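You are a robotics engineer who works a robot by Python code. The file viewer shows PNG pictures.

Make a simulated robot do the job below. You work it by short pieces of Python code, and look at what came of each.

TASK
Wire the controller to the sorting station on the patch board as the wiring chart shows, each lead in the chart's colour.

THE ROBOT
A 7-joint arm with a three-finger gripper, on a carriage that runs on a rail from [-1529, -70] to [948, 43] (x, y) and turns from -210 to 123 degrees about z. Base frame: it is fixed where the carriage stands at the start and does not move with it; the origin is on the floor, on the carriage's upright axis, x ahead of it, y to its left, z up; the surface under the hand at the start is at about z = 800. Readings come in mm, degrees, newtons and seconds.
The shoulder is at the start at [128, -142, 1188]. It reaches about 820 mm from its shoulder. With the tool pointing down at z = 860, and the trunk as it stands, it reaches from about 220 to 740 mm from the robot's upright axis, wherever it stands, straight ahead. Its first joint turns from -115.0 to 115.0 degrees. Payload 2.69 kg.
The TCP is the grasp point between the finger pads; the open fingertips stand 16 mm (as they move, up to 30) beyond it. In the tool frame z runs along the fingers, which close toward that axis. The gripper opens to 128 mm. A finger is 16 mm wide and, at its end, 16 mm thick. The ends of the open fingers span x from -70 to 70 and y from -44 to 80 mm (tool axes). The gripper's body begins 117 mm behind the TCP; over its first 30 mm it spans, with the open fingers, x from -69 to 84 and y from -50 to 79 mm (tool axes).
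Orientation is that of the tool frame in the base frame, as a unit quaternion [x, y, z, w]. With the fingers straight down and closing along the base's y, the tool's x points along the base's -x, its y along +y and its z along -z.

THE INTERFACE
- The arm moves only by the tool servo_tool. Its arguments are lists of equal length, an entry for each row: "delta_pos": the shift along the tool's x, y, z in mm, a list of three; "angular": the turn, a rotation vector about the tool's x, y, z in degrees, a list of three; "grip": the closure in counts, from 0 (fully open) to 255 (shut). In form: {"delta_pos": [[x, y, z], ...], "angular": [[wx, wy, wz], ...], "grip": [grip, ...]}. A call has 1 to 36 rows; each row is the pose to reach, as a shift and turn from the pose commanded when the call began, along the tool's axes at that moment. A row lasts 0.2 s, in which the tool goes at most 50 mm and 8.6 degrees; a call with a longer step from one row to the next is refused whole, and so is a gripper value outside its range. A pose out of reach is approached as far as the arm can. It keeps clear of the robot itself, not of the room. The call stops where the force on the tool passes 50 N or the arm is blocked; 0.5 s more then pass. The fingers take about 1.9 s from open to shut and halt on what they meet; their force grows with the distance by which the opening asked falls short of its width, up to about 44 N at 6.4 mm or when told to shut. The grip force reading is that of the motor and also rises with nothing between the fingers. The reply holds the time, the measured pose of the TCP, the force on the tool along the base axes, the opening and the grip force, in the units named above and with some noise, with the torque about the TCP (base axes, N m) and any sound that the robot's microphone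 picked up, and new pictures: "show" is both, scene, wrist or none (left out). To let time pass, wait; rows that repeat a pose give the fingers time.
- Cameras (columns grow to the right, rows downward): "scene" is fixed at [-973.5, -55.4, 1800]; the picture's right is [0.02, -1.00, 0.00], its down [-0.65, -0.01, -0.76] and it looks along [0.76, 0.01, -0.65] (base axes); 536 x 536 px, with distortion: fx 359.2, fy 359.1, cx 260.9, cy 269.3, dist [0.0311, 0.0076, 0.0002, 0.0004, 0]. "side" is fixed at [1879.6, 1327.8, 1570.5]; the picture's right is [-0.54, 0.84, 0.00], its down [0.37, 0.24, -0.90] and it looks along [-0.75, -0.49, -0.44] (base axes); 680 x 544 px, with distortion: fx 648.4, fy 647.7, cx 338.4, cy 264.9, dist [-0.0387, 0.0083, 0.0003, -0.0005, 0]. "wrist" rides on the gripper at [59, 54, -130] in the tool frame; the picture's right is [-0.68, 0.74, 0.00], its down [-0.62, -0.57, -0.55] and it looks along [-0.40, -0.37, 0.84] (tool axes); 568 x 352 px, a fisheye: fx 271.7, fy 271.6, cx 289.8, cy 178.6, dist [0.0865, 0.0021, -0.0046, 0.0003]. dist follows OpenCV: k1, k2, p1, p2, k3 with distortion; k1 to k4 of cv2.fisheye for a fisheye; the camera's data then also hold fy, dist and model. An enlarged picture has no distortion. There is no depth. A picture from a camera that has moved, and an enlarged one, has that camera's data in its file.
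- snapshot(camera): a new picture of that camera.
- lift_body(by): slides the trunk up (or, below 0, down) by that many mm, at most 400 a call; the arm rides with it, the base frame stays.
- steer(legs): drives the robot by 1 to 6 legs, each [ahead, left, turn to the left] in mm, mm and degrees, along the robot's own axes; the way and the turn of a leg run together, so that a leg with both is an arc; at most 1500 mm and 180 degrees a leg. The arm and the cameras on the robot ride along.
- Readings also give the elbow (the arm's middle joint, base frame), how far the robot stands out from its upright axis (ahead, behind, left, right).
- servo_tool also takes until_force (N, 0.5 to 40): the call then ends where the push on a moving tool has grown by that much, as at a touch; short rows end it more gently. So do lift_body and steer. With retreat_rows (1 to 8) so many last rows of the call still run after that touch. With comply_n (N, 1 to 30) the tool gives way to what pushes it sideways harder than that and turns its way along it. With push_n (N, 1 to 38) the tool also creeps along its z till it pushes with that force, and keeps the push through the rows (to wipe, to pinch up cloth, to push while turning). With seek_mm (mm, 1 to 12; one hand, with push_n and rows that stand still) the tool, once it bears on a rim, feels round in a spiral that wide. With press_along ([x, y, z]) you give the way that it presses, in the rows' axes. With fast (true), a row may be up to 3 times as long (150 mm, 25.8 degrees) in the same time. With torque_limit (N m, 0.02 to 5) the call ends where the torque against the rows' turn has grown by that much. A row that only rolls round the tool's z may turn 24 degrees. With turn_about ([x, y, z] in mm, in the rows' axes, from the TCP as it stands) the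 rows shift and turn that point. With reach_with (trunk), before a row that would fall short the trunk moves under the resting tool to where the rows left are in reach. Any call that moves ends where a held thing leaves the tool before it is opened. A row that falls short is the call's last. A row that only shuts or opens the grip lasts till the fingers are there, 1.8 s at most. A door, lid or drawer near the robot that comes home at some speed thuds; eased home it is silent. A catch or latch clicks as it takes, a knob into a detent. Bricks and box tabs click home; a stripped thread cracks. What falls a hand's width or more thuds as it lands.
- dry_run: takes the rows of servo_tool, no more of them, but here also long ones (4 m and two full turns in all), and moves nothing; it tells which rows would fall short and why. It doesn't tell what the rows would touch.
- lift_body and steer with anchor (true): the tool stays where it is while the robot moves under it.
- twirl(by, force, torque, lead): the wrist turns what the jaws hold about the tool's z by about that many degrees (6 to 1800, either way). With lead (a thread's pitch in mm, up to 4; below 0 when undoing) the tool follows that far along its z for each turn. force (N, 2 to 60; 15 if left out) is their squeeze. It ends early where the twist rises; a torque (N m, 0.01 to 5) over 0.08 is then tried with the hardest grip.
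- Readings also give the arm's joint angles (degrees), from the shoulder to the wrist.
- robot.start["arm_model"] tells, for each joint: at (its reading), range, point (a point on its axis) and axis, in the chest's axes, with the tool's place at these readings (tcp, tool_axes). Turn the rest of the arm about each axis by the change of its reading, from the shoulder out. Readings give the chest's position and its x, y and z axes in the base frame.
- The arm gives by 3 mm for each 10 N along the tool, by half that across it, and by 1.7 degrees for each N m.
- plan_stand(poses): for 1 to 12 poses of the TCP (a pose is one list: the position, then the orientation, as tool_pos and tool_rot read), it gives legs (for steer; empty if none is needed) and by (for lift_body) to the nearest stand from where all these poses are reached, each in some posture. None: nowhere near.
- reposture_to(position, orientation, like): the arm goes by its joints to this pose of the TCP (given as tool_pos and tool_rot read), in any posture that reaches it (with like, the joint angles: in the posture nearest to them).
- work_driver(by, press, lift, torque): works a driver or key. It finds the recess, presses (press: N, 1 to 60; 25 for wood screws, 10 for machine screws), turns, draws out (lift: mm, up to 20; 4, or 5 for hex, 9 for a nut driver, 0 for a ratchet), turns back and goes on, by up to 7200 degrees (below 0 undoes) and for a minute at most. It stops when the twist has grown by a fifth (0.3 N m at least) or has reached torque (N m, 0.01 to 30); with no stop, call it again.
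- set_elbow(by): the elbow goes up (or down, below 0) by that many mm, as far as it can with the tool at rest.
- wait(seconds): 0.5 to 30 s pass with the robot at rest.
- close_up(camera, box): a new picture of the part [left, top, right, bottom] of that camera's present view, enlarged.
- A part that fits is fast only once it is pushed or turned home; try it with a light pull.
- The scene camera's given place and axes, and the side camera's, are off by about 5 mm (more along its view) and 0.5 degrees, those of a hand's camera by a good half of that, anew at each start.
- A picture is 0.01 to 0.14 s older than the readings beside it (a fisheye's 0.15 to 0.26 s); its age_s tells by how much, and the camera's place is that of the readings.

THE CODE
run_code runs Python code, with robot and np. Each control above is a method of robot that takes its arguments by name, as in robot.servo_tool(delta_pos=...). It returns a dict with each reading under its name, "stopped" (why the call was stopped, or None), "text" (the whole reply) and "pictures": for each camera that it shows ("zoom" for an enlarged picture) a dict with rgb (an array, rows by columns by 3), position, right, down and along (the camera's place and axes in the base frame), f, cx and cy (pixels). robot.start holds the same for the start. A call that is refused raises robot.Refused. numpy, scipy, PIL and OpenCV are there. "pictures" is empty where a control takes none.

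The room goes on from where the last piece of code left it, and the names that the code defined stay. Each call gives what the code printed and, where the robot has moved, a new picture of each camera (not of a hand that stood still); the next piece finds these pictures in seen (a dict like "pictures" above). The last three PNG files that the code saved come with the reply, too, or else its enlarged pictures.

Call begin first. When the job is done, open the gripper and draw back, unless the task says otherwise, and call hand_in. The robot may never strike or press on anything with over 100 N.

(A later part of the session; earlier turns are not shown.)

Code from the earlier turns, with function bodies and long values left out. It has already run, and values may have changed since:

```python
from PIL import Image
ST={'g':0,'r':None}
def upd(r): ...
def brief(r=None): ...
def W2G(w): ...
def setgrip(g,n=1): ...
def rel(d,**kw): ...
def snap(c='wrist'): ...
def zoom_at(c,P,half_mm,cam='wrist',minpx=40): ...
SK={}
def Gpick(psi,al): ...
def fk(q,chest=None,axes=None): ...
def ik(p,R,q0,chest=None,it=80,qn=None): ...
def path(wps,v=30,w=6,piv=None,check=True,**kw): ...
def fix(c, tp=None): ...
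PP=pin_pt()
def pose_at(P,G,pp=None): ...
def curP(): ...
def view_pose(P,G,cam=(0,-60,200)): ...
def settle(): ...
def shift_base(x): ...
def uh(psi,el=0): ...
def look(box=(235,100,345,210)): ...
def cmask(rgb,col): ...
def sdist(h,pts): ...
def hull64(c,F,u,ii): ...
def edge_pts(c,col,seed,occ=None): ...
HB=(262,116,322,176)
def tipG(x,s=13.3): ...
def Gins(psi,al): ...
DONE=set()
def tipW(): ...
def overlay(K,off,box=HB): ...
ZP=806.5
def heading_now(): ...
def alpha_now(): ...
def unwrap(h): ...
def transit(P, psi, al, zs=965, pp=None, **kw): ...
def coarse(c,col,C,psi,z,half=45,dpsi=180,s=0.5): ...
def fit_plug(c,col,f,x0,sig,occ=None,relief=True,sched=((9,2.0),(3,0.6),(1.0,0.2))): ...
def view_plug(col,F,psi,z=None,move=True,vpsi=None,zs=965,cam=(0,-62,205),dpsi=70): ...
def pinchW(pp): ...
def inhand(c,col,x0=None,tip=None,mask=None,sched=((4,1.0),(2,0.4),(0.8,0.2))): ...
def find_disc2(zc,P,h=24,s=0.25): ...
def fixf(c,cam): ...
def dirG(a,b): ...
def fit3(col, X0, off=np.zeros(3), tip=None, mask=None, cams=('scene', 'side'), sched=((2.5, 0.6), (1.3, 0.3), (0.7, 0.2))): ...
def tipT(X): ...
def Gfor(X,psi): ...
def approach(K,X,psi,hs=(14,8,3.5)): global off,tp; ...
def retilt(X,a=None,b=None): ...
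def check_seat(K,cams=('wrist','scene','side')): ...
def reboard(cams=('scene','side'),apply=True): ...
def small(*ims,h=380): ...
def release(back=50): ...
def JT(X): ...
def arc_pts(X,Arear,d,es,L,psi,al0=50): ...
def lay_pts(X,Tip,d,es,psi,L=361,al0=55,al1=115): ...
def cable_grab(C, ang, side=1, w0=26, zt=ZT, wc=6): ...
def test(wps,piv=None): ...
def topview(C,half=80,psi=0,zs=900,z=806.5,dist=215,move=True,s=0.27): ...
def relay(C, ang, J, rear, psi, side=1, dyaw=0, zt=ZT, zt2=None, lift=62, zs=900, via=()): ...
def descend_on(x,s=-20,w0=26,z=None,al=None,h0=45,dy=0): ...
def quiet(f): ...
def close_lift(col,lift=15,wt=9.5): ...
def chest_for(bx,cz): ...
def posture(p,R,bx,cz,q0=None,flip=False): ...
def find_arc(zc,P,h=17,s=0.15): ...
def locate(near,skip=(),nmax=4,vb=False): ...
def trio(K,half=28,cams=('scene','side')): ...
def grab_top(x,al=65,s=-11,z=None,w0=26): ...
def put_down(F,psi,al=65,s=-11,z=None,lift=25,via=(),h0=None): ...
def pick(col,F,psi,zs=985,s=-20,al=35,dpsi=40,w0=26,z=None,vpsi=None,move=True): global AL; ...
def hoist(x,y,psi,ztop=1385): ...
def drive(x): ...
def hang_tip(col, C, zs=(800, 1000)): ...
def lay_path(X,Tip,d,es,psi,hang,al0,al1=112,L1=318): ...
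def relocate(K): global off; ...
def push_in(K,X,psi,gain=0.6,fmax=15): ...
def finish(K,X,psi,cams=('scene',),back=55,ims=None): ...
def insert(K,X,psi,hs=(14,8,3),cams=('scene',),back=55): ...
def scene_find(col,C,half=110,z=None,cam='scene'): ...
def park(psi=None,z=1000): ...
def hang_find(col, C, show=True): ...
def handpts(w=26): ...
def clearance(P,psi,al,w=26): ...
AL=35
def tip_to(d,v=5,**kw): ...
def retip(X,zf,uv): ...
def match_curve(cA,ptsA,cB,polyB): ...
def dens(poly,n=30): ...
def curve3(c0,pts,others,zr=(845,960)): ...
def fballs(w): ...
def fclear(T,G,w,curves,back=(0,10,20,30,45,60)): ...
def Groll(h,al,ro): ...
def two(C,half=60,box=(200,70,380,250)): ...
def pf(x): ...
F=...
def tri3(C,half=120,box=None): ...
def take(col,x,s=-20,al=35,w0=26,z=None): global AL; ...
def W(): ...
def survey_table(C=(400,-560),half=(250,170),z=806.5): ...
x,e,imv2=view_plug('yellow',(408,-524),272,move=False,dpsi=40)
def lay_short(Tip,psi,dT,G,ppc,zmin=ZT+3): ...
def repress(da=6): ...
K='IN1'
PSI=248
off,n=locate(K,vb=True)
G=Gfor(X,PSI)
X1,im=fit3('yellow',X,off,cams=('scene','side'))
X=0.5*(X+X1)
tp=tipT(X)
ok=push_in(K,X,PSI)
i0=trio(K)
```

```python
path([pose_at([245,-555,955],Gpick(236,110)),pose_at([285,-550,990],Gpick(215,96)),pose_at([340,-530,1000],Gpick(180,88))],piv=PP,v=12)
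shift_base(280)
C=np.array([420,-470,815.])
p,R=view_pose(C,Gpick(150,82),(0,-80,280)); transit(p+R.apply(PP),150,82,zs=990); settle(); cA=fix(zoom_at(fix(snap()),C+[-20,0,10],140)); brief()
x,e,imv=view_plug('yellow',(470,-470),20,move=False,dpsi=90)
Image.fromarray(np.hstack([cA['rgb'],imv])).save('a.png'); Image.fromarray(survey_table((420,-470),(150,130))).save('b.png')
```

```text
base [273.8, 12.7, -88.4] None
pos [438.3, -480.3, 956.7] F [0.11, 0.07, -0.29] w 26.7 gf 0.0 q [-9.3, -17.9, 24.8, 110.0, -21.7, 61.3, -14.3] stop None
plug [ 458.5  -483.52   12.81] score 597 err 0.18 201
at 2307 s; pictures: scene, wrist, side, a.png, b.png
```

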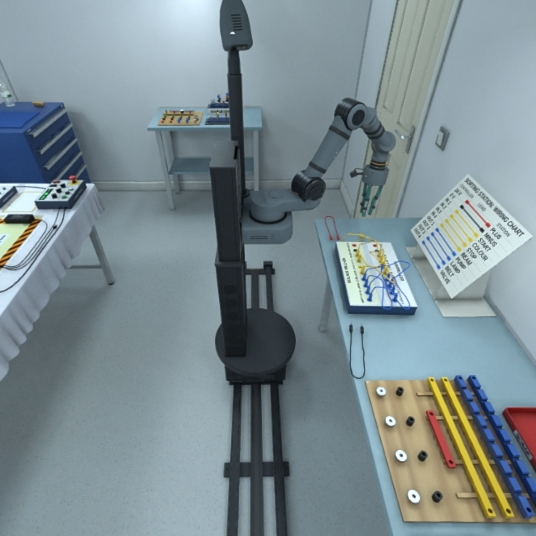

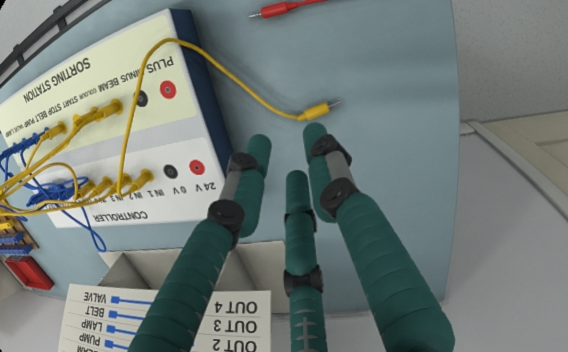

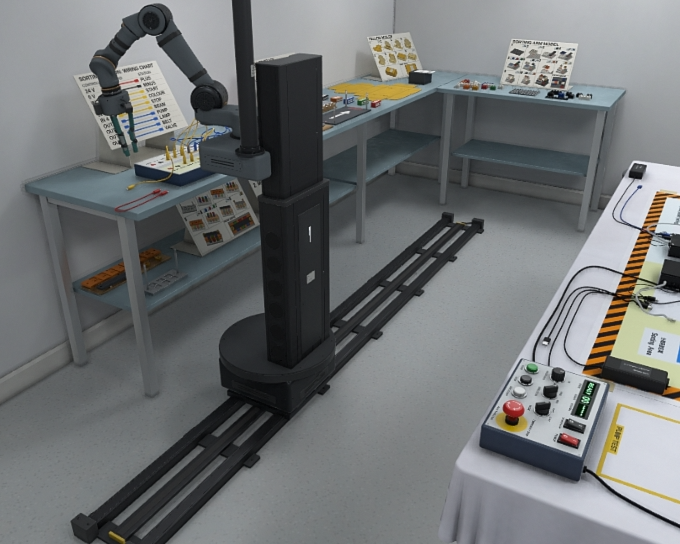

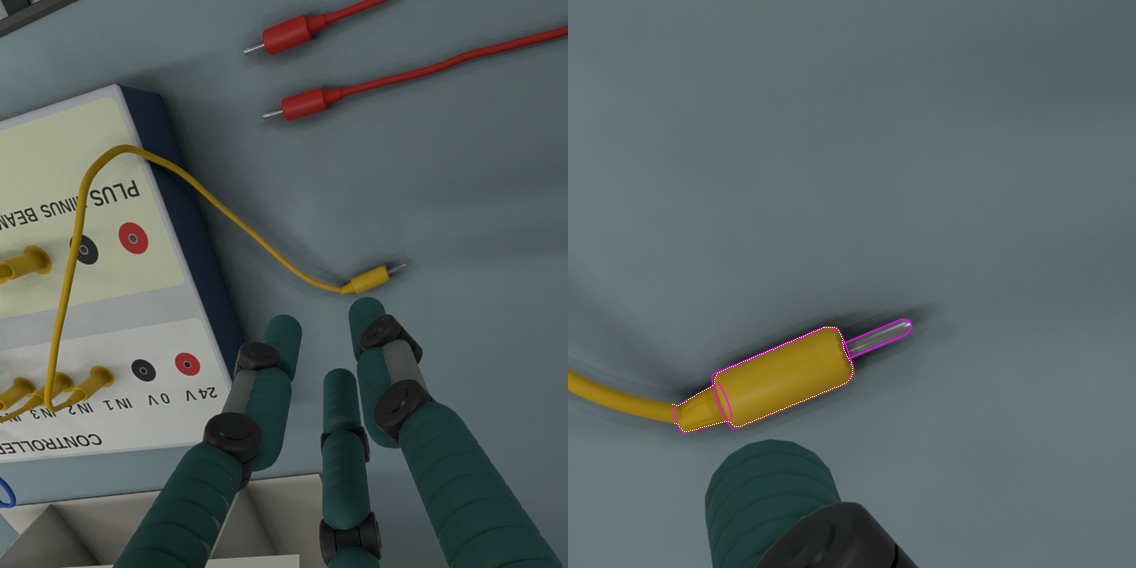

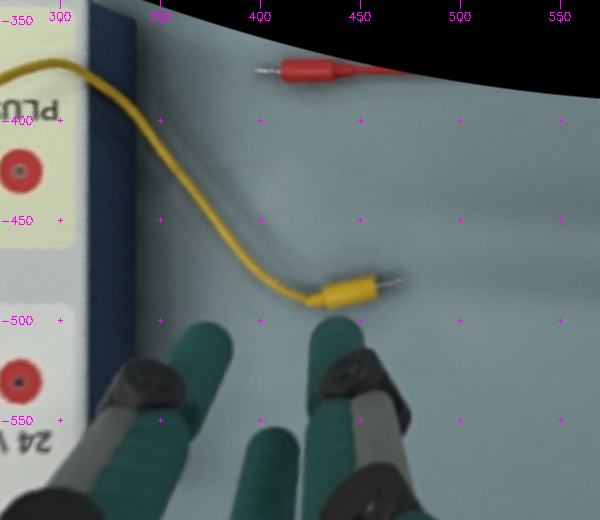

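```python
for bx in (600,700,800,880):
    for P_,h,al in (([448,-486,806],13,65),([425,-516,806],-40,65),([425,-516,806],-92,65),([425,-507,806],-92,35),([425,-500,900],-92,45)):
        p,R=pose_at(P_,Gpick(h,al)); b=posture(p,R,bx,1125); print(bx,h,al,round(b[0],1),b[1].round().tolist(),round(b[2],1))
print(clearance([425,-507,806.5],-92,35),clearance([448,-486,806.5],13,65))
```

```text
600 13 65 52.2 [16.0, 21.0, 53.0, 95.0, 4.0, 62.0, 39.0] 0.0
600 -40 65 33.6 [11.0, 35.0, 47.0, 112.0, 40.0, 39.0, 60.0] 0.0
600 -92 65 15.9 [-18.0, 66.0, 44.0, 124.0, 102.0, 21.0, 55.0] 0.0
600 -92 35 0.3 [3.0, 65.0, 68.0, 147.0, 104.0, 88.0, -28.0] 0.0
600 -92 45 -37.6 [-8.0, 73.0, 30.0, 147.0, 103.0, 51.0, 20.0] 3.8
700 13 65 57.5 [27.0, 17.0, 62.0, 72.0, -7.0, 79.0, 34.0] 0.0
700 -40 65 47.0 [21.0, 31.0, 54.0, 92.0, 23.0, 52.0, 67.0] 0.0
700 -92 65 16.7 [5.0, 48.0, 46.0, 116.0, 81.0, 22.0, 71.0] 0.0
700 -92 35 16.7 [11.0, 63.0, 63.0, 130.0, 98.0, 71.0, -4.0] 0.0
700 -92 45 13.2 [7.0, 62.0, 34.0, 134.0, 89.0, 48.0, 35.0] 0.0
800 13 65 -5.6 [46.0, 0.0, 87.0, 16.0, -29.0, 122.0, 20.0] 0.6
800 -40 65 48.5 [33.0, 23.0, 66.0, 64.0, 8.0, 71.0, 70.0] 0.0
800 -92 65 21.9 [22.0, 34.0, 51.0, 101.0, 52.0, 27.0, 97.0] 0.0
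800 -92 35 35.8 [21.0, 56.0, 64.0, 111.0, 87.0, 63.0, 19.0] 0.0
800 -92 45 31.3 [20.0, 52.0, 40.0, 116.0, 73.0, 48.0, 53.0] 0.0
880 13 65 -482.7 [60.0, -14.0, 89.0, 8.0, -29.0, 124.0, 20.0] 47.6
880 -40 65 -111.7 [57.0, -4.0, 88.0, 12.0, -8.0, 103.0, 73.0] 10.9
880 -92 65 34.5 [28.0, 33.0, 60.0, 78.0, 29.0, 40.0, 112.0] 0.0
880 -92 35 53.2 [30.0, 46.0, 68.0, 94.0, 77.0, 60.0, 36.0] 0.0
880 -92 45 45.7 [30.0, 42.0, 47.0, 98.0, 60.0, 51.0, 68.0] 0.0
{'board': 60.4, 'plug': (94.8, 'BEAM'), 'chart': 281.3} {'board': 62.6, 'plug': (89.6, 'IN1'), 'chart': 141.6}
at 2307 s; pictures: none, as the robot has not moved
```

```python
transit([470,-480,960],90,85,zs=960); shift_base(700)
x,e,imv=view_plug('yellow',(458.5,-483.5),13,zs=930,vpsi=20,dpsi=25); assert e<0.25
grab_top(x); i0=look()['rgb']
J0=np.array([x[0],x[1],ZP])-36*uh(x[2]); J1=J0+[6,0,0]
hs=np.linspace(x[2],-92,7); wp=[pose_at(J0+(J1-J0)*i/6+25*uh(h)+[0,0,8],Gpick(h,65)) for i,h in enumerate(hs)]
print(test(wp,PP)); path(wp,v=5,w=4,piv=PP); settle()
quiet(lambda:rel([0,0,-14],v=1.5,until_force=3)); setgrip(W2G(20),2); setgrip(W2G(26),1); rel([0,0,50],v=10); settle(); brief()
shift_base(810)
F=J1+36*uh(-92); x,e,imv2=view_plug('yellow',F,-92,zs=900,vpsi=-70,dpsi=40); brief()
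Image.fromarray(small(imv,i0,imv2,h=500)).save('a.png')
```

```text
base [701.2, 34.1, -88.9] None
plug [ 460.59 -484.64   12.61] score 614 err 0.12 203
touch along,side,z [-0.33 -0.95 -3.23]
w 16.0 gf 13.4
('every row is in reach', [-4.0, 58.0, 46.0, 112.0, 69.0, 23.0, 82.0])
pos [429.5, -510.6, 885.3] F [-0.29, -0.47, 0.53] w 26.6 gf 0.0 q [3.0, 50.0, 37.6, 116.8, 59.6, 24.0, 92.9] stop None
base [810.5, 37.2, -88.6] None
Traceback (most recent call last):
  File "code205", line 9, in <module>
    F=J1+36*uh(-92); x,e,imv2=view_plug('yellow',F,-92,zs=900,vpsi=-70,dpsi=40); brief()
                              ~~~~~~~~~^^^^^^^^^^^^^^^^^^^^^^^^^^^^^^^^^^^^^^^^
  File "code26", line 30, in view_plug
    p,R=view_pose(C,Gpick(vpsi,80),cam); transit(p+R.apply(PP),vpsi,80,zs=zs); settle()
                                         ~~~~~~~^^^^^^^^^^^^^^^^^^^^^^^^^^^^^
  File "code25", line 19, in transit
    return path(wp,v=30,w=6,piv=PP,**kw)
  File "code11", line 27, in path
    if 'short by' in t or 'out of reach' in t: raise Short(t)
                                               ^^^^^^^^^^^^^^
Short: would fall short: row 5, 6, 7, 8, 9, 10, 11, 12, 13, 14, 15, 16, 17, 18 (row 5: joint 4, 7 at its end (1 is at the shoulder); short by 2.0 mm and 4.0 degrees; another posture of the arm reaches the last pose; with reach_with the robot looks for a place from which the rows are in reach)
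at 2352 s; pictures: scene, wrist, side, 3646_zoom.png, 3663_zoom.png
```

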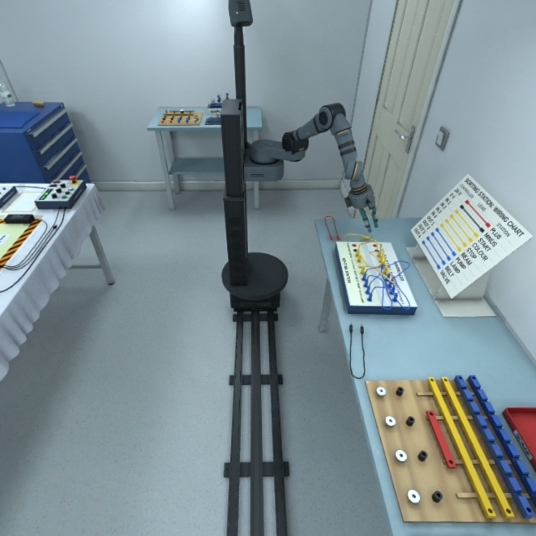

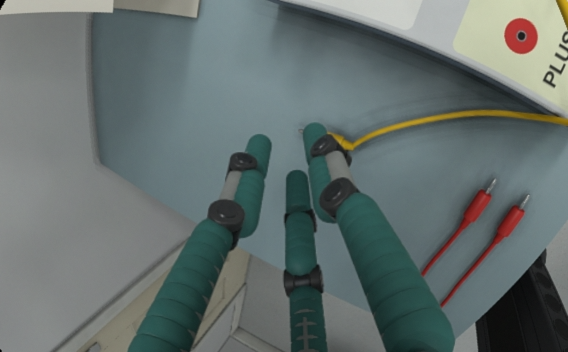

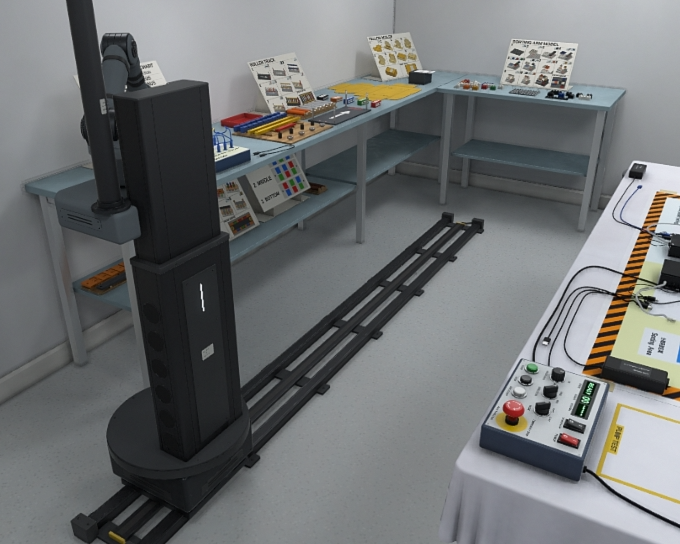

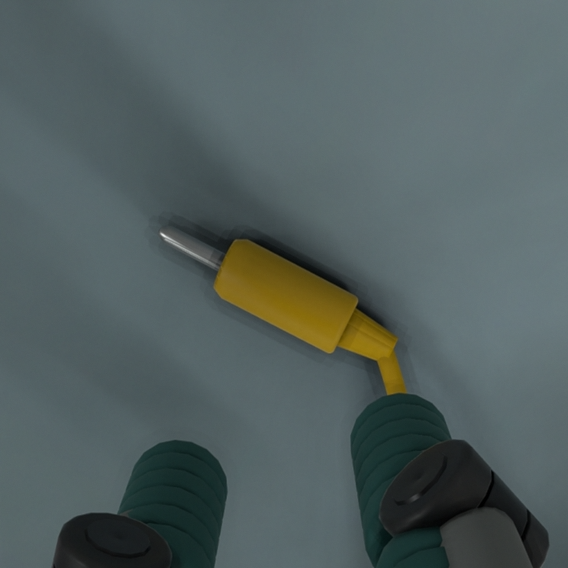

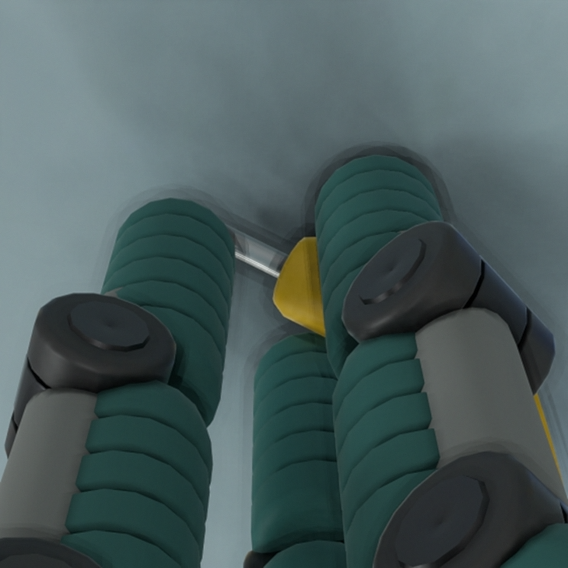

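```python
UB=-150
def unwrap(h): return (h-UB)%360+UB
x,e,imv2=view_plug('yellow',F,-92,zs=900,vpsi=-75,dpsi=40); brief(); Image.fromarray(imv2).save('b.png'); assert e<0.25
def close_lift(col,lift=15,wt=9.5):
    setgrip(W2G(19.5),2); quiet(lambda:rel([0,0,-7],v=1,until_force=3)); settle()
    for i in range(3):
        rel([0,0,-1.3],v=1); settle(); f=ST['r']['mean force'][2]
        if f>2.2: break
    setgrip(W2G(12.5),2); settle(); w1=ST['r']['grip_width']; setgrip(W2G(wt),2); settle(); w2=ST['r']['grip_width']
    print('preload',f,'w',w1,w2,'gf',ST['r']['grip_force'],'F',ST['r']['mean force'])
    if w2<13.5: raise Exception('no hold')
    rel([0,0,lift],v=4); settle()
    x,e,im=inhand(look(HB),col,x0=[2,44.5,AL]); a=np.radians(x[2])
    dy,dz=x[0]+7.75,x[1]-28; print('inhand',x,round(e,2),'pinch s',round(dy*np.sin(a)+dz*np.cos(a),1),'offset',round(dy*np.cos(a)-dz*np.sin(a),2),'w',ST['r']['grip_width'])
    return np.array([0,x[0],x[1],x[2],0.]),im
X=take('yellow',x,s=-20.5)
```

```text
plug [ 429.5  -523.92  -83.05] score 608 err 0.11 199
pos [447.3, -490.3, 876.9] F [0.08, 0.04, 0.19] w 26.6 gf 0.0 q [24.8, 25.0, 46.8, 90.3, 2.5, 45.8, 123.7] stop None
touch along,side,z [-0.36 -0.93  0.55]
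preload 2.42 w 15.6 15.6 gf 27.8 F [0.37, 0.03, -0.15]
inhand [ 4.51 47.04 36.67] 0.05 pinch s 22.6 offset -1.53 w 15.6
pos [425.3, -487.2, 844.6] F [0.13, 0.05, -0.41] w 15.6 gf 27.9 q [22.6, 54.5, 64.0, 101.5, 69.9, 63.8, 30.6] stop None
at 2373 s; pictures: scene, wrist, side, b.png, a.png
```

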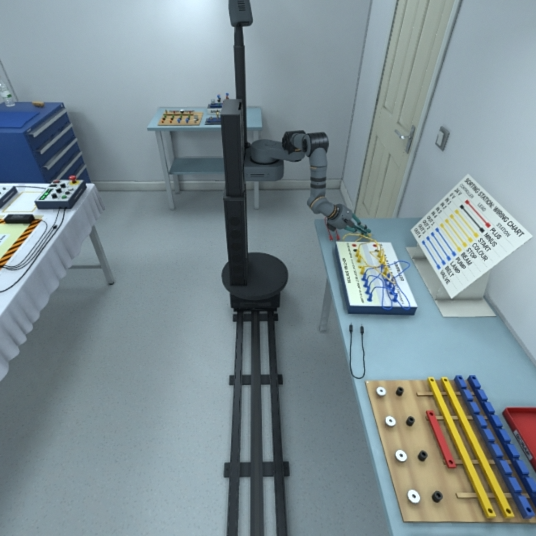

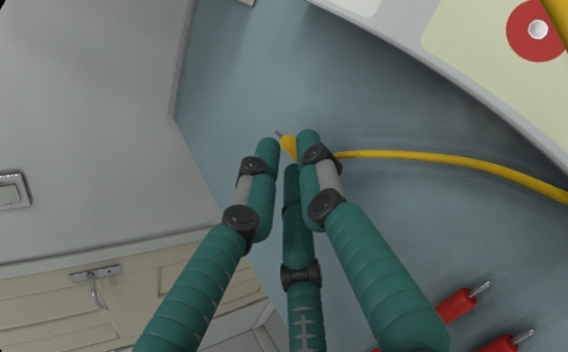

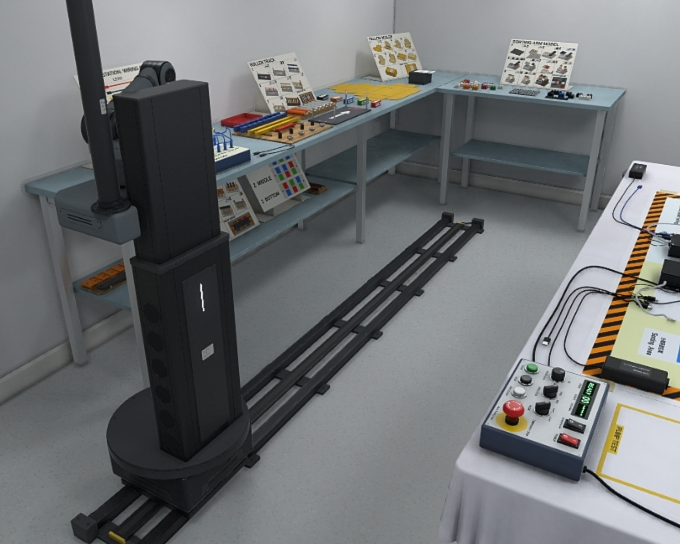

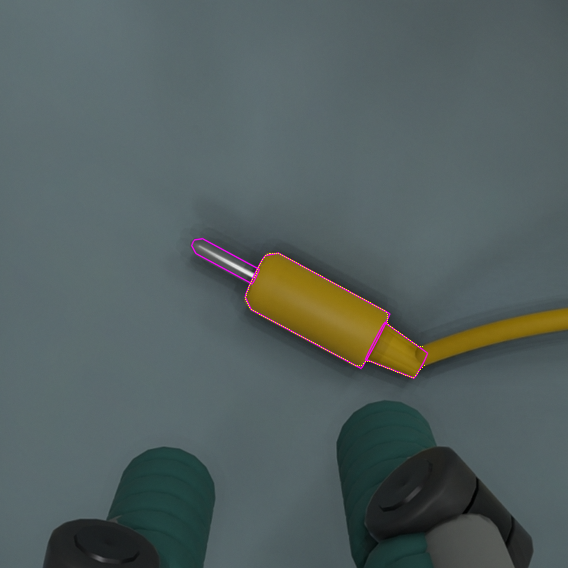

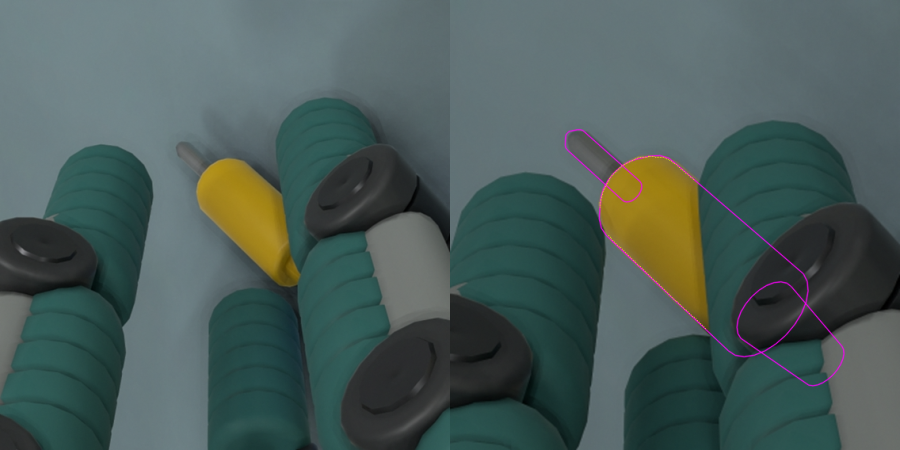

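```python
P=curP()
wp=[pose_at([P[0],P[1],870],Gpick(-83,42)),pose_at([410,-505,950],Gpick(-72,55)),pose_at([370,-505,1020],Gpick(-50,65))]
print(test(wp,PP)); path(wp,v=10,w=4,piv=PP); W()
shift_base(480); upd(robot.lift_body(by=160,until_force=4)); W(); print(curP())
wp=[pose_at([340,-510,1185],Gpick(0,68)),pose_at([310,-515,1190],Gpick(50,72)),pose_at([270,-520,1195],Gpick(95,78))]
print(test(wp,PP)); path(wp,v=12,w=4,piv=PP,until_force=3); W(); shift_base(150)
wp=[pose_at([100,-525,1175],Gpick(100,82))]; path(wp,v=12,w=4,piv=PP,until_force=3); W()
shift_base(-290); W(); UB=-60
Image.fromarray(tri3([160,-490,1020],200)).save('b.png')
```

```text
('every row is in reach', [54.0, 0.0, 57.0, 29.0, -14.0, 116.0, 80.0])
w 15.6 gf 27.7 q [54.0, 1.0, 59.0, 26.0, -15.0, 119.0, 79.0]
base [478.2, 21.1, -88.3] None
w 15.6 gf 28.5 q [22.0, 10.0, 4.0, 122.0, 16.0, 59.0, 104.0]
[ 372.52 -506.54 1180.69]
('every row is in reach', [38.0, -21.0, 35.0, 64.0, -41.0, 112.0, -27.0])
w 15.6 gf 27.9 q [36.0, -18.0, 34.0, 66.0, -41.0, 112.0, -27.0]
base [149.7, 9.8, -88.5] None
w 15.6 gf 28.1 q [30.0, -33.0, 23.0, 90.0, -28.0, 90.0, -2.0]
base [-296.4, -16.1, -87.2] None
w 15.6 gf 27.9 q [-23.0, -19.0, 50.0, 39.0, -36.0, 120.0, 23.0]
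at 2429 s; pictures: scene, wrist, side, b.png
```

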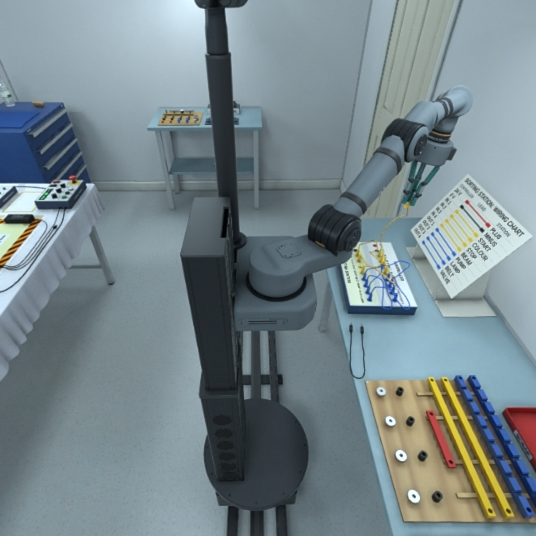

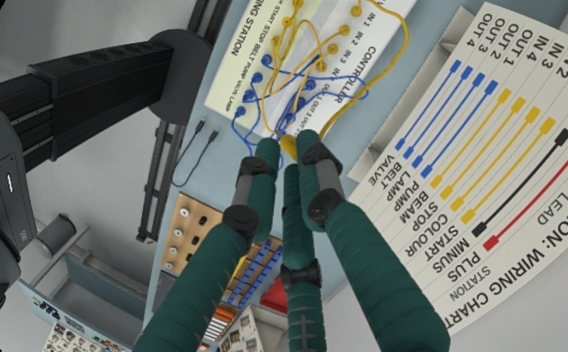

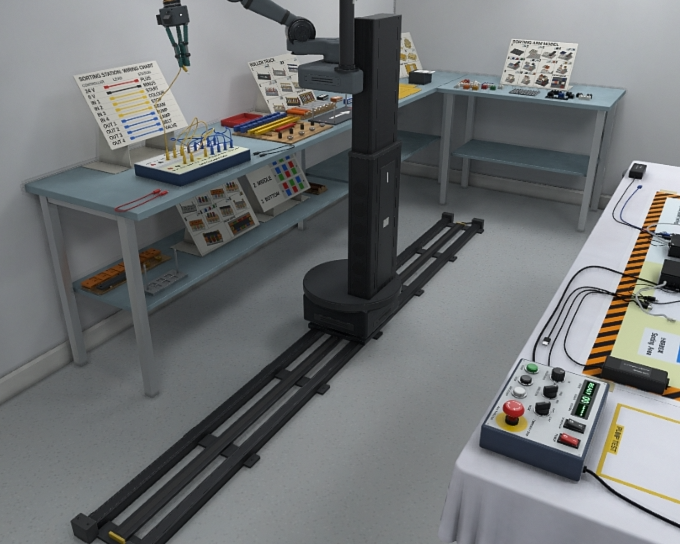

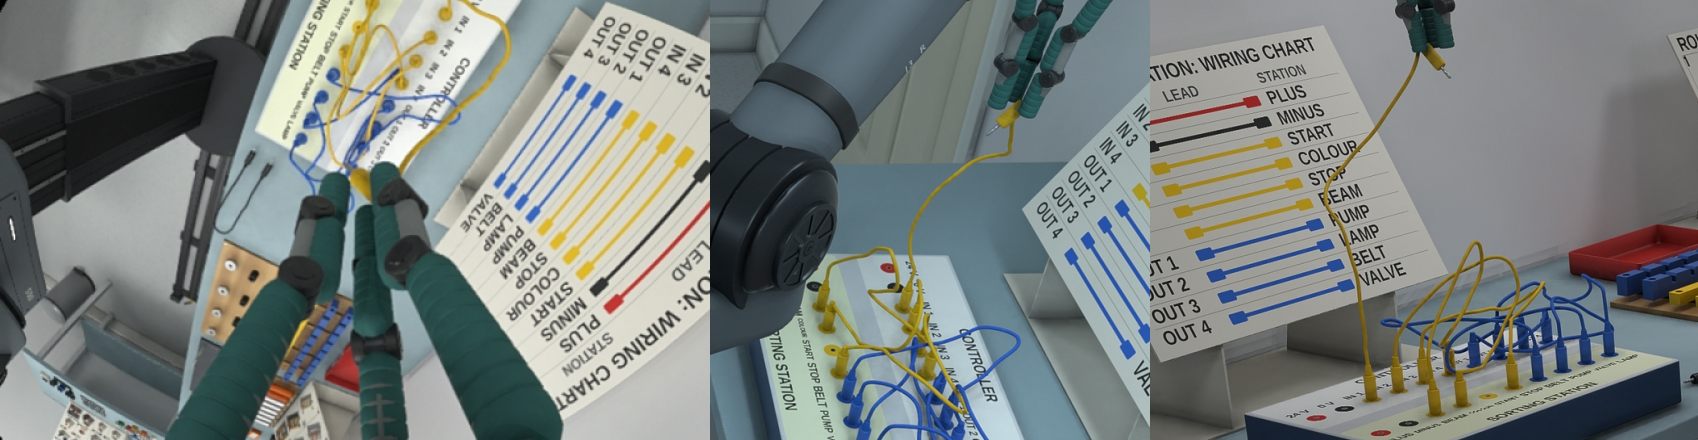

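```python
path([pose_at([0,-522,1110],Gpick(100,85))],v=12,piv=PP,until_force=2.5); upd(robot.lift_body(by=-75,until_force=3)); upd(robot.lift_body(by=1126-ST['r']['chest position'][2],anchor=True)); W(); print(curP(),ST['r']['chest position'])
path([pose_at([-88,-515,995],Gpick(100,85))],v=8,piv=PP,until_force=2.5); upd(robot.wait(seconds=2)); i0=tri3([60,-490,930],190)
wp=[pose_at([-10,-490,1000],Gpick(100,90)),pose_at([45,-455,995],Gpick(100,97))]
r=path(wp,v=6,w=4,piv=PP,until_force=2.5); settle(); W(); i1=tri3([110,-480,930],160)
Image.fromarray(np.vstack([i0,i1])).save('b.png')
```

```text
w 15.6 gf 28.6 q [-1.0, -38.0, 33.0, 67.0, -29.0, 101.0, 31.0]
[   1.93 -522.14 1034.35] [-294.1, -12.1, 1124.9]
w 15.6 gf 28.1 q [1.0, -59.0, 23.0, 94.0, -25.0, 69.0, 65.0]
at 2455 s; pictures: scene, wrist, side, b.png
```

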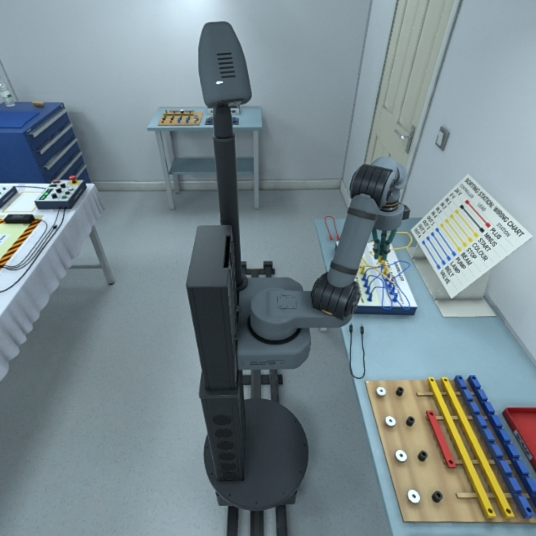

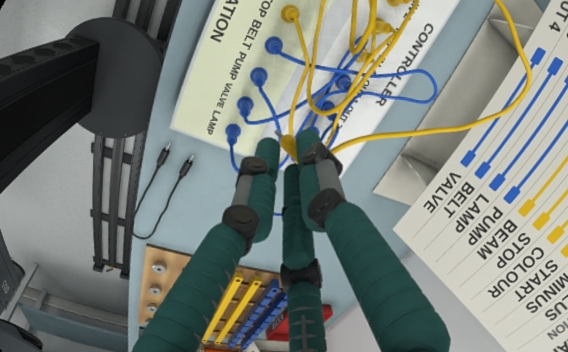

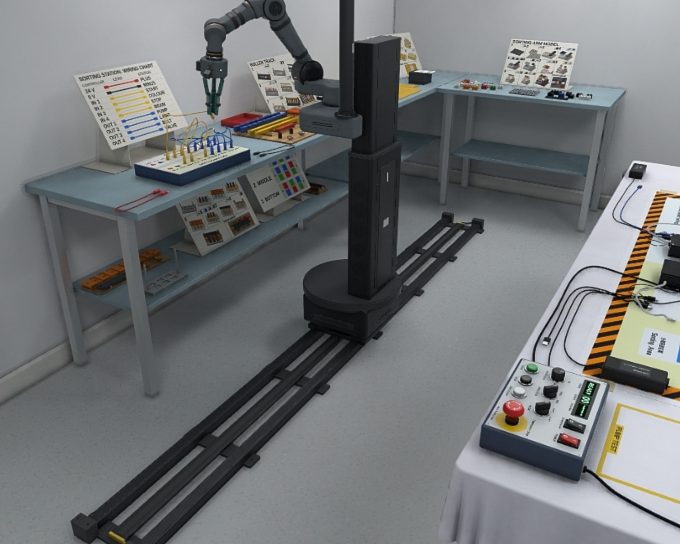

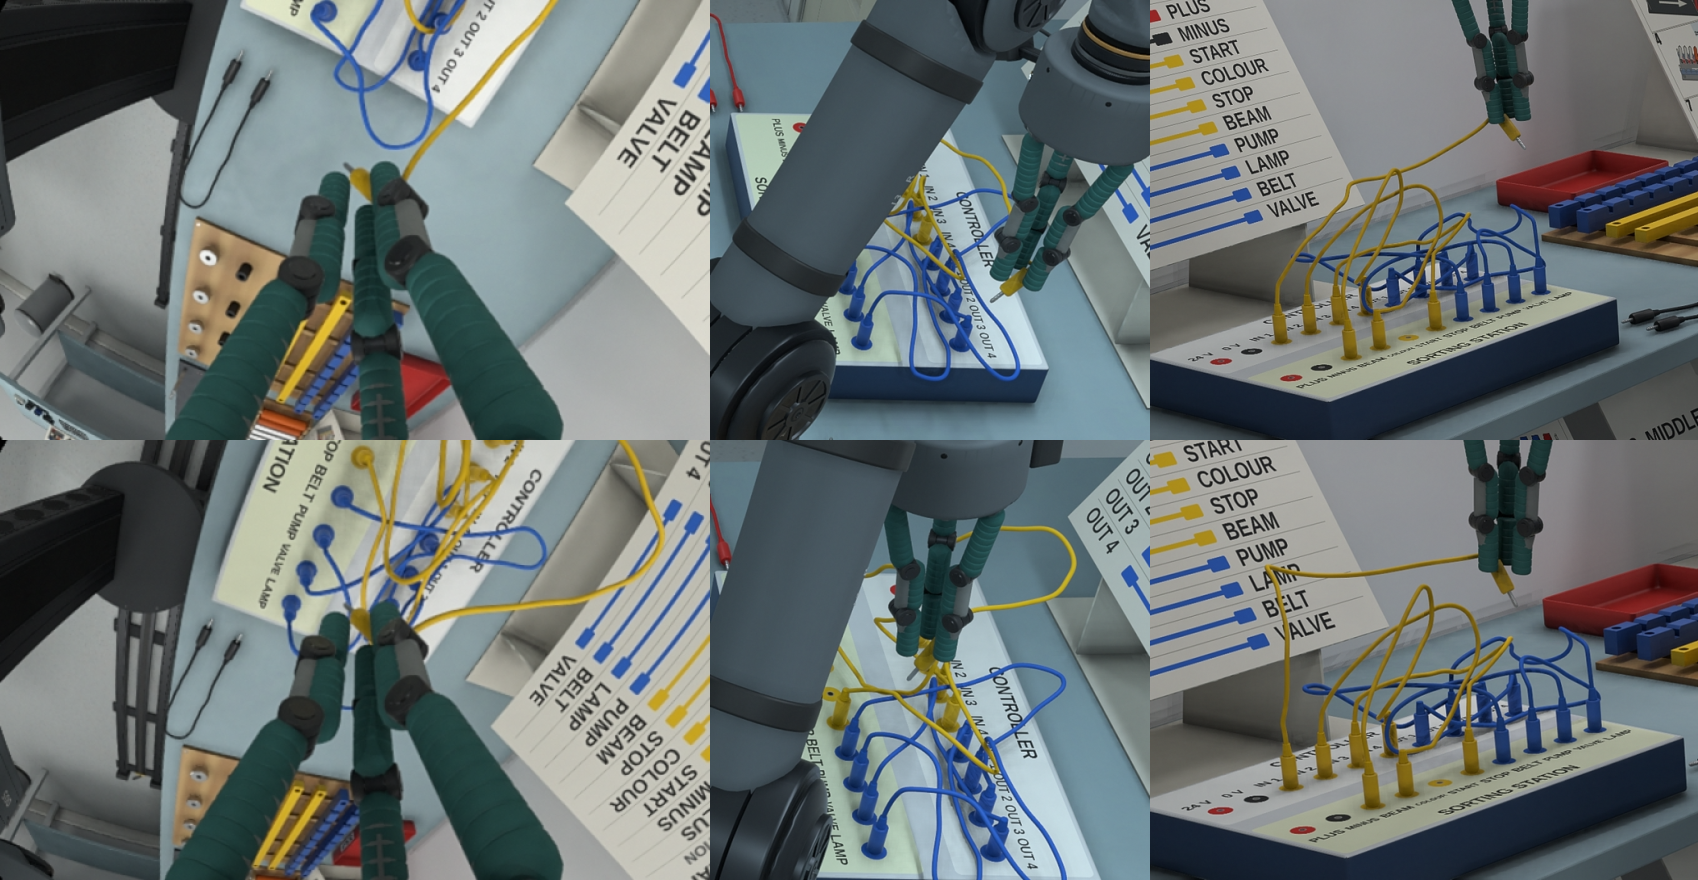

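```python
def swing(q2t,step=12):
    p,R=ST['p'].copy(),ST['R']
    for i in range(14):
        q0=np.array(ST['r']['joint angles'],float); d=q2t-q0[1]
        if abs(d)<5: break
        tp0,tR0,pts,ax=fk(q0); q=q0.copy()
        for k in range(6):
            tp_,tR_,pts,ax=fk(q); J=np.r_[np.cross(ax,tp_-pts).T/200,ax.T]; nv=np.linalg.svd(J)[2][-1]; nv=nv*np.sign(nv[1]*d)/np.abs(nv).max()
            q,e=ik(tp0,tR0,q+nv*min(step,abs(d))/6,it=10)
        dev=np.linalg.norm(fk((q+q0)/2)[0]-tp0)
        if dev>10: print('dev',dev); break
        r=upd(robot.reposture_to(position=p.tolist(),orientation=R.as_quat().tolist(),like=q.tolist()))
        print(round(dev,1),np.round(r['joint angles']).tolist(),np.round(ST['p']-p,1),r['stopped'],r['grip_width'])
        if r['stopped'] or abs(r['joint angles'][1]-q0[1])<2: break
rel([0,0,20],v=8); swing(30); W()
```

```text
0.9 [-9.0, -46.0, 18.0, 98.0, -25.0, 70.0, 62.0] [ 0.1  0.5 -0.5] None 15.6
0.8 [-16.0, -37.0, 15.0, 102.0, -24.0, 69.0, 60.0] [-0.2  0.8  0. ] None 15.6
0.7 [-25.0, -24.0, 13.0, 105.0, -24.0, 67.0, 56.0] [-0.2  0.8 -0.1] None 15.6
0.6 [-33.0, -13.0, 12.0, 107.0, -23.0, 66.0, 53.0] [-0.2  0.8 -0.2] None 15.6
0.6 [-39.0, -4.0, 11.0, 108.0, -22.0, 65.0, 50.0] [-0.2  0.8 -0.2] None 15.6
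0.6 [-45.0, 5.0, 11.0, 107.0, -22.0, 65.0, 47.0] [-0.4  0.6 -0.2] None 15.6
0.6 [-52.0, 16.0, 12.0, 106.0, -21.0, 65.0, 43.0] [-0.4  0.4 -0.3] None 15.6
0.6 [-59.0, 26.0, 13.0, 105.0, -21.0, 66.0, 40.0] [-0.1  0.7  0. ] None 15.6
w 15.6 gf 28.0 q [-59.0, 26.0, 13.0, 105.0, -21.0, 66.0, 40.0]
at 2462 s; pictures: scene, wrist, side
```

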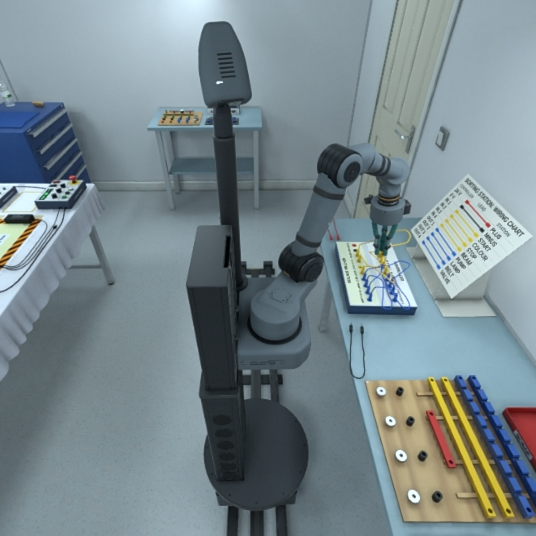

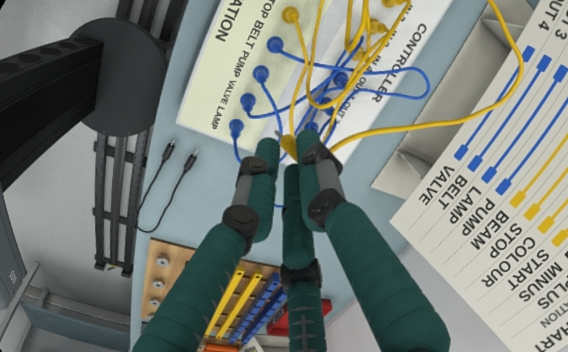

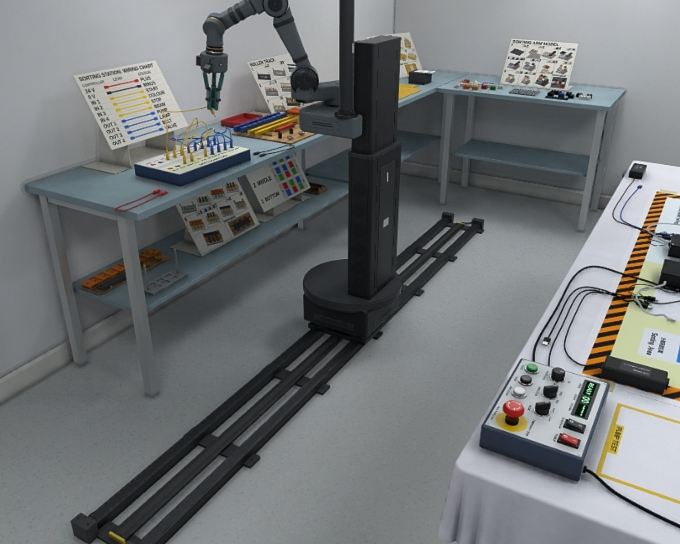

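```python
wp=[pose_at([60,-442,972],Gpick(100,102)),pose_at([110,-415,955],Gpick(100,112)),pose_at([158,-410,932],Gpick(102,120))]
r=path(wp,v=6,w=4,piv=PP,until_force=2.5); settle(); W(); i0=tri3([160,-460,910],130,box=(170,40,410,280))
K='START'; PSI=104; off,n=locate(K,vb=True)
X1,im=fit3('yellow',X,off,cams=('scene','side')); print(X)
Image.fromarray(im).save('a.png'); Image.fromarray(i0).save('b.png')
```

```text
w 15.6 gf 28.0 q [-96.0, 47.0, 28.0, 116.0, -65.0, 26.0, 116.0]
loc [('START', 1, np.float64(9.56)), ('COLOUR', 0.9, np.float64(9.51)), ('STOP', 0.9, np.float64(9.57)), ('BEAM', 0.9, np.float64(9.57))] [-0.48 -0.54 -1.21] res 0.06
fit3 [-0.53  4.63 46.46 37.17 -0.43] [139, 11, 74] [0.21, 0.32, 0.21]
[ 0.    4.51 47.04 36.67  0.  ]
at 2470 s; pictures: scene, wrist, side, a.png, b.png
```

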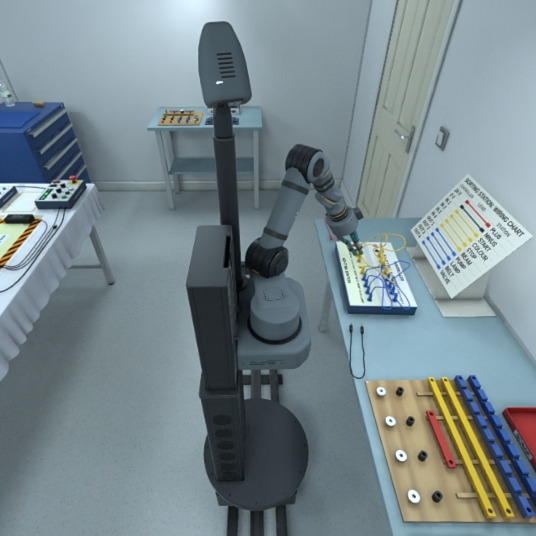

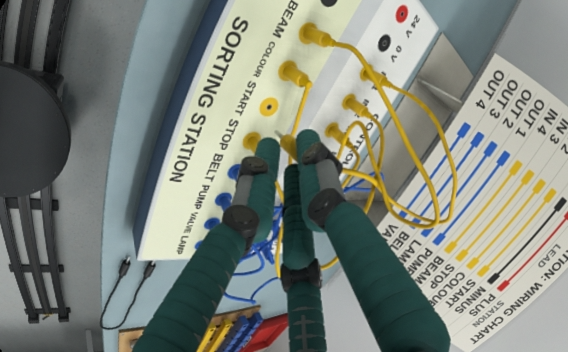

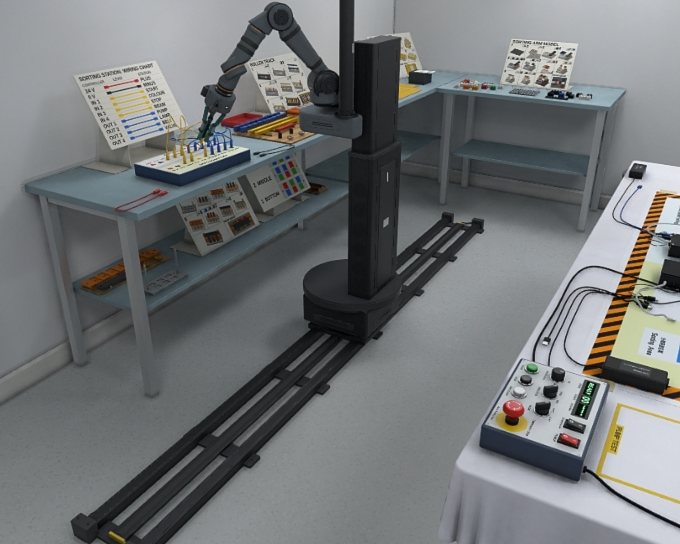

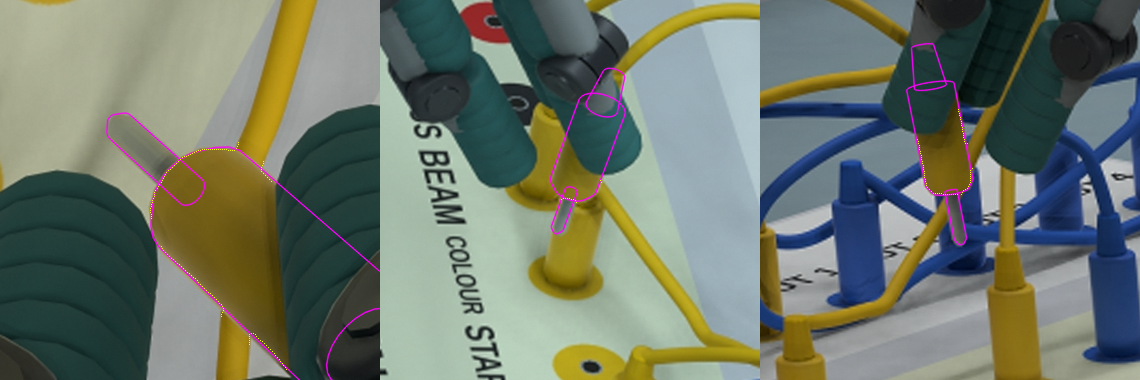

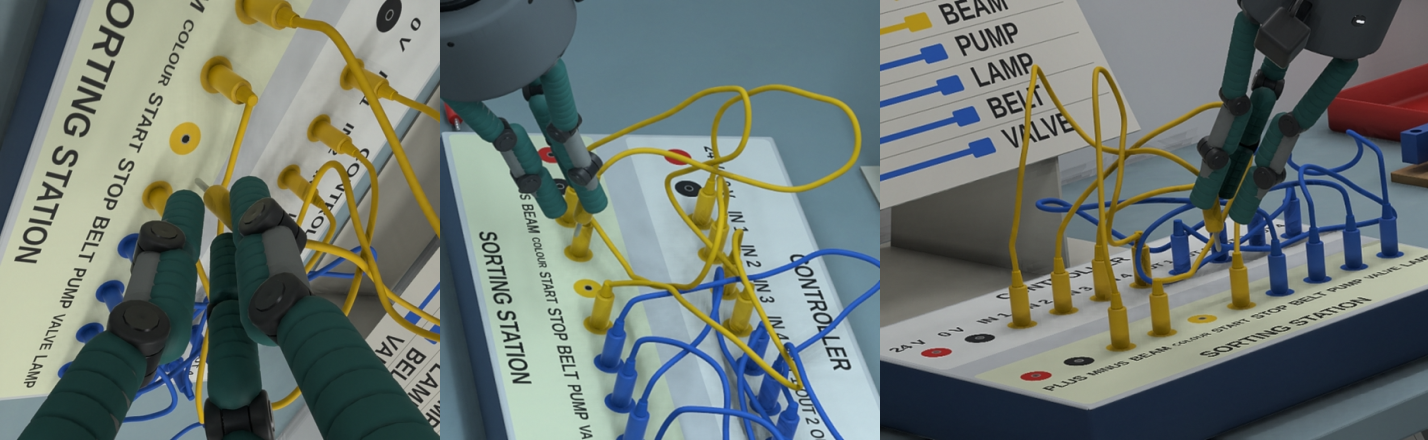

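```python
X=0.6*X+0.4*X1; tp=tipT(X); G=Gfor(X,PSI)
print(tip_to([0,10,28],v=5)); print(tip_to([0,9,12],v=4,until_force=3))
approach(K,X,PSI,hs=(10,6,2.5)); W()
Image.fromarray(trio(K)).save('a.png')
```

```text
[-0.18 10.29 28.07]
[-0.18  9.51 12.01]
h 10 [-1.14 -1.17  9.34] 4 [-0.48, 0.07, -0.53]
h 6 [ 0.2  -0.23  6.4 ] 4 [-0.09, -0.4, 0.12]
h 2.5 [-0.65  0.91  2.4 ] 4 [0.11, 0.37, -0.26]
w 15.6 gf 27.6 q [-110.0, 64.0, 40.0, 114.0, -109.0, 24.0, 158.0]
at 2477 s; pictures: scene, wrist, side, a.png
```

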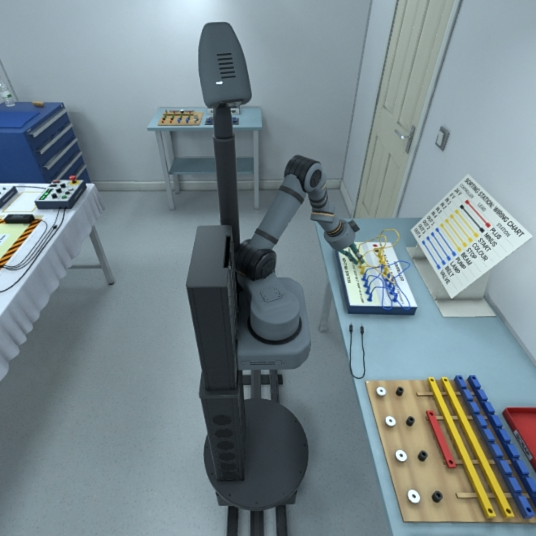

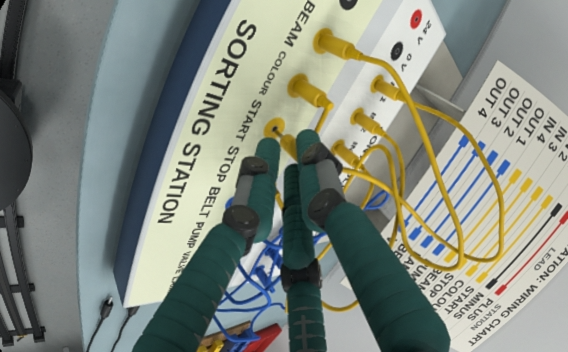

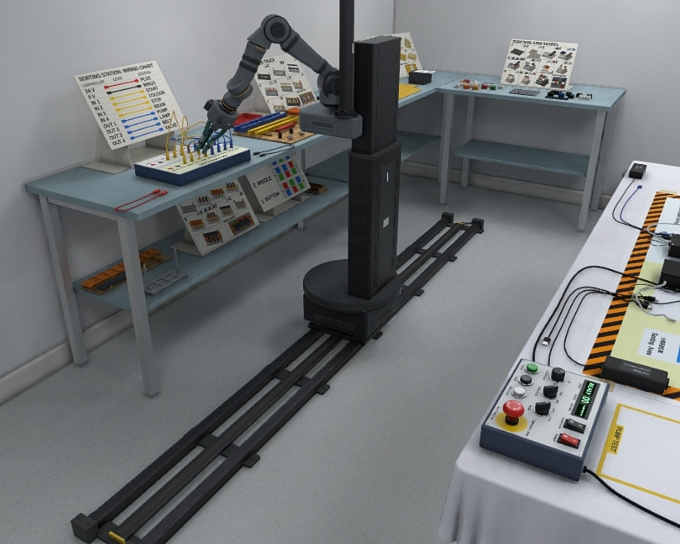

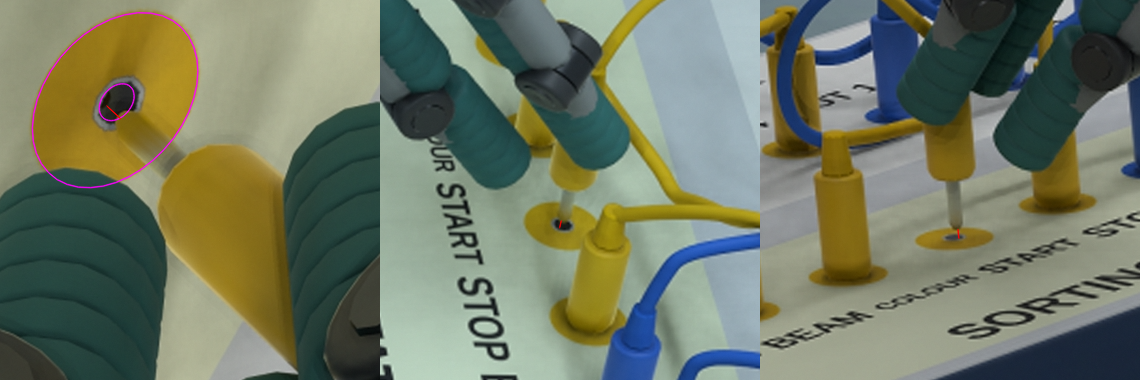

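```python
tip_to([0,2,9],v=4); shift_base(-345); off,n=locate(K); approach(K,X,PSI,hs=(8,5,2.5)); W()
i0=trio(K)
ok=push_in(K,X,PSI); print(ok); W(); i1=trio(K)
Image.fromarray(np.vstack([i0,i1])).save('a.png')
```

```text
base [-341.1, -13.6, -87.2] None
h 8 [-0.01  0.14  8.19] 4 [0.01, 0.05, -0.41]
h 5 [-0.19 -0.32  5.34] 4 [0.08, 0.18, -0.41]
h 2.5 [ 0.01 -0.22  2.21] 4 [0.1, -0.24, 0.01]
w 15.6 gf 27.2 q [-102.0, 49.0, 42.0, 108.0, -95.0, 28.0, 146.0]
entry [ 0.29  0.66 -3.82] [-1.17, -0.22, 2.79]
push [  0.62  -0.41 -13.87] 4 stopped True [-0.3, -0.43, 2.08] 15.6
True
w 15.6 gf 28.2 q [-105.0, 52.0, 46.0, 106.0, -99.0, 28.0, 151.0]
at 2491 s; pictures: scene, wrist, side, a.png
```

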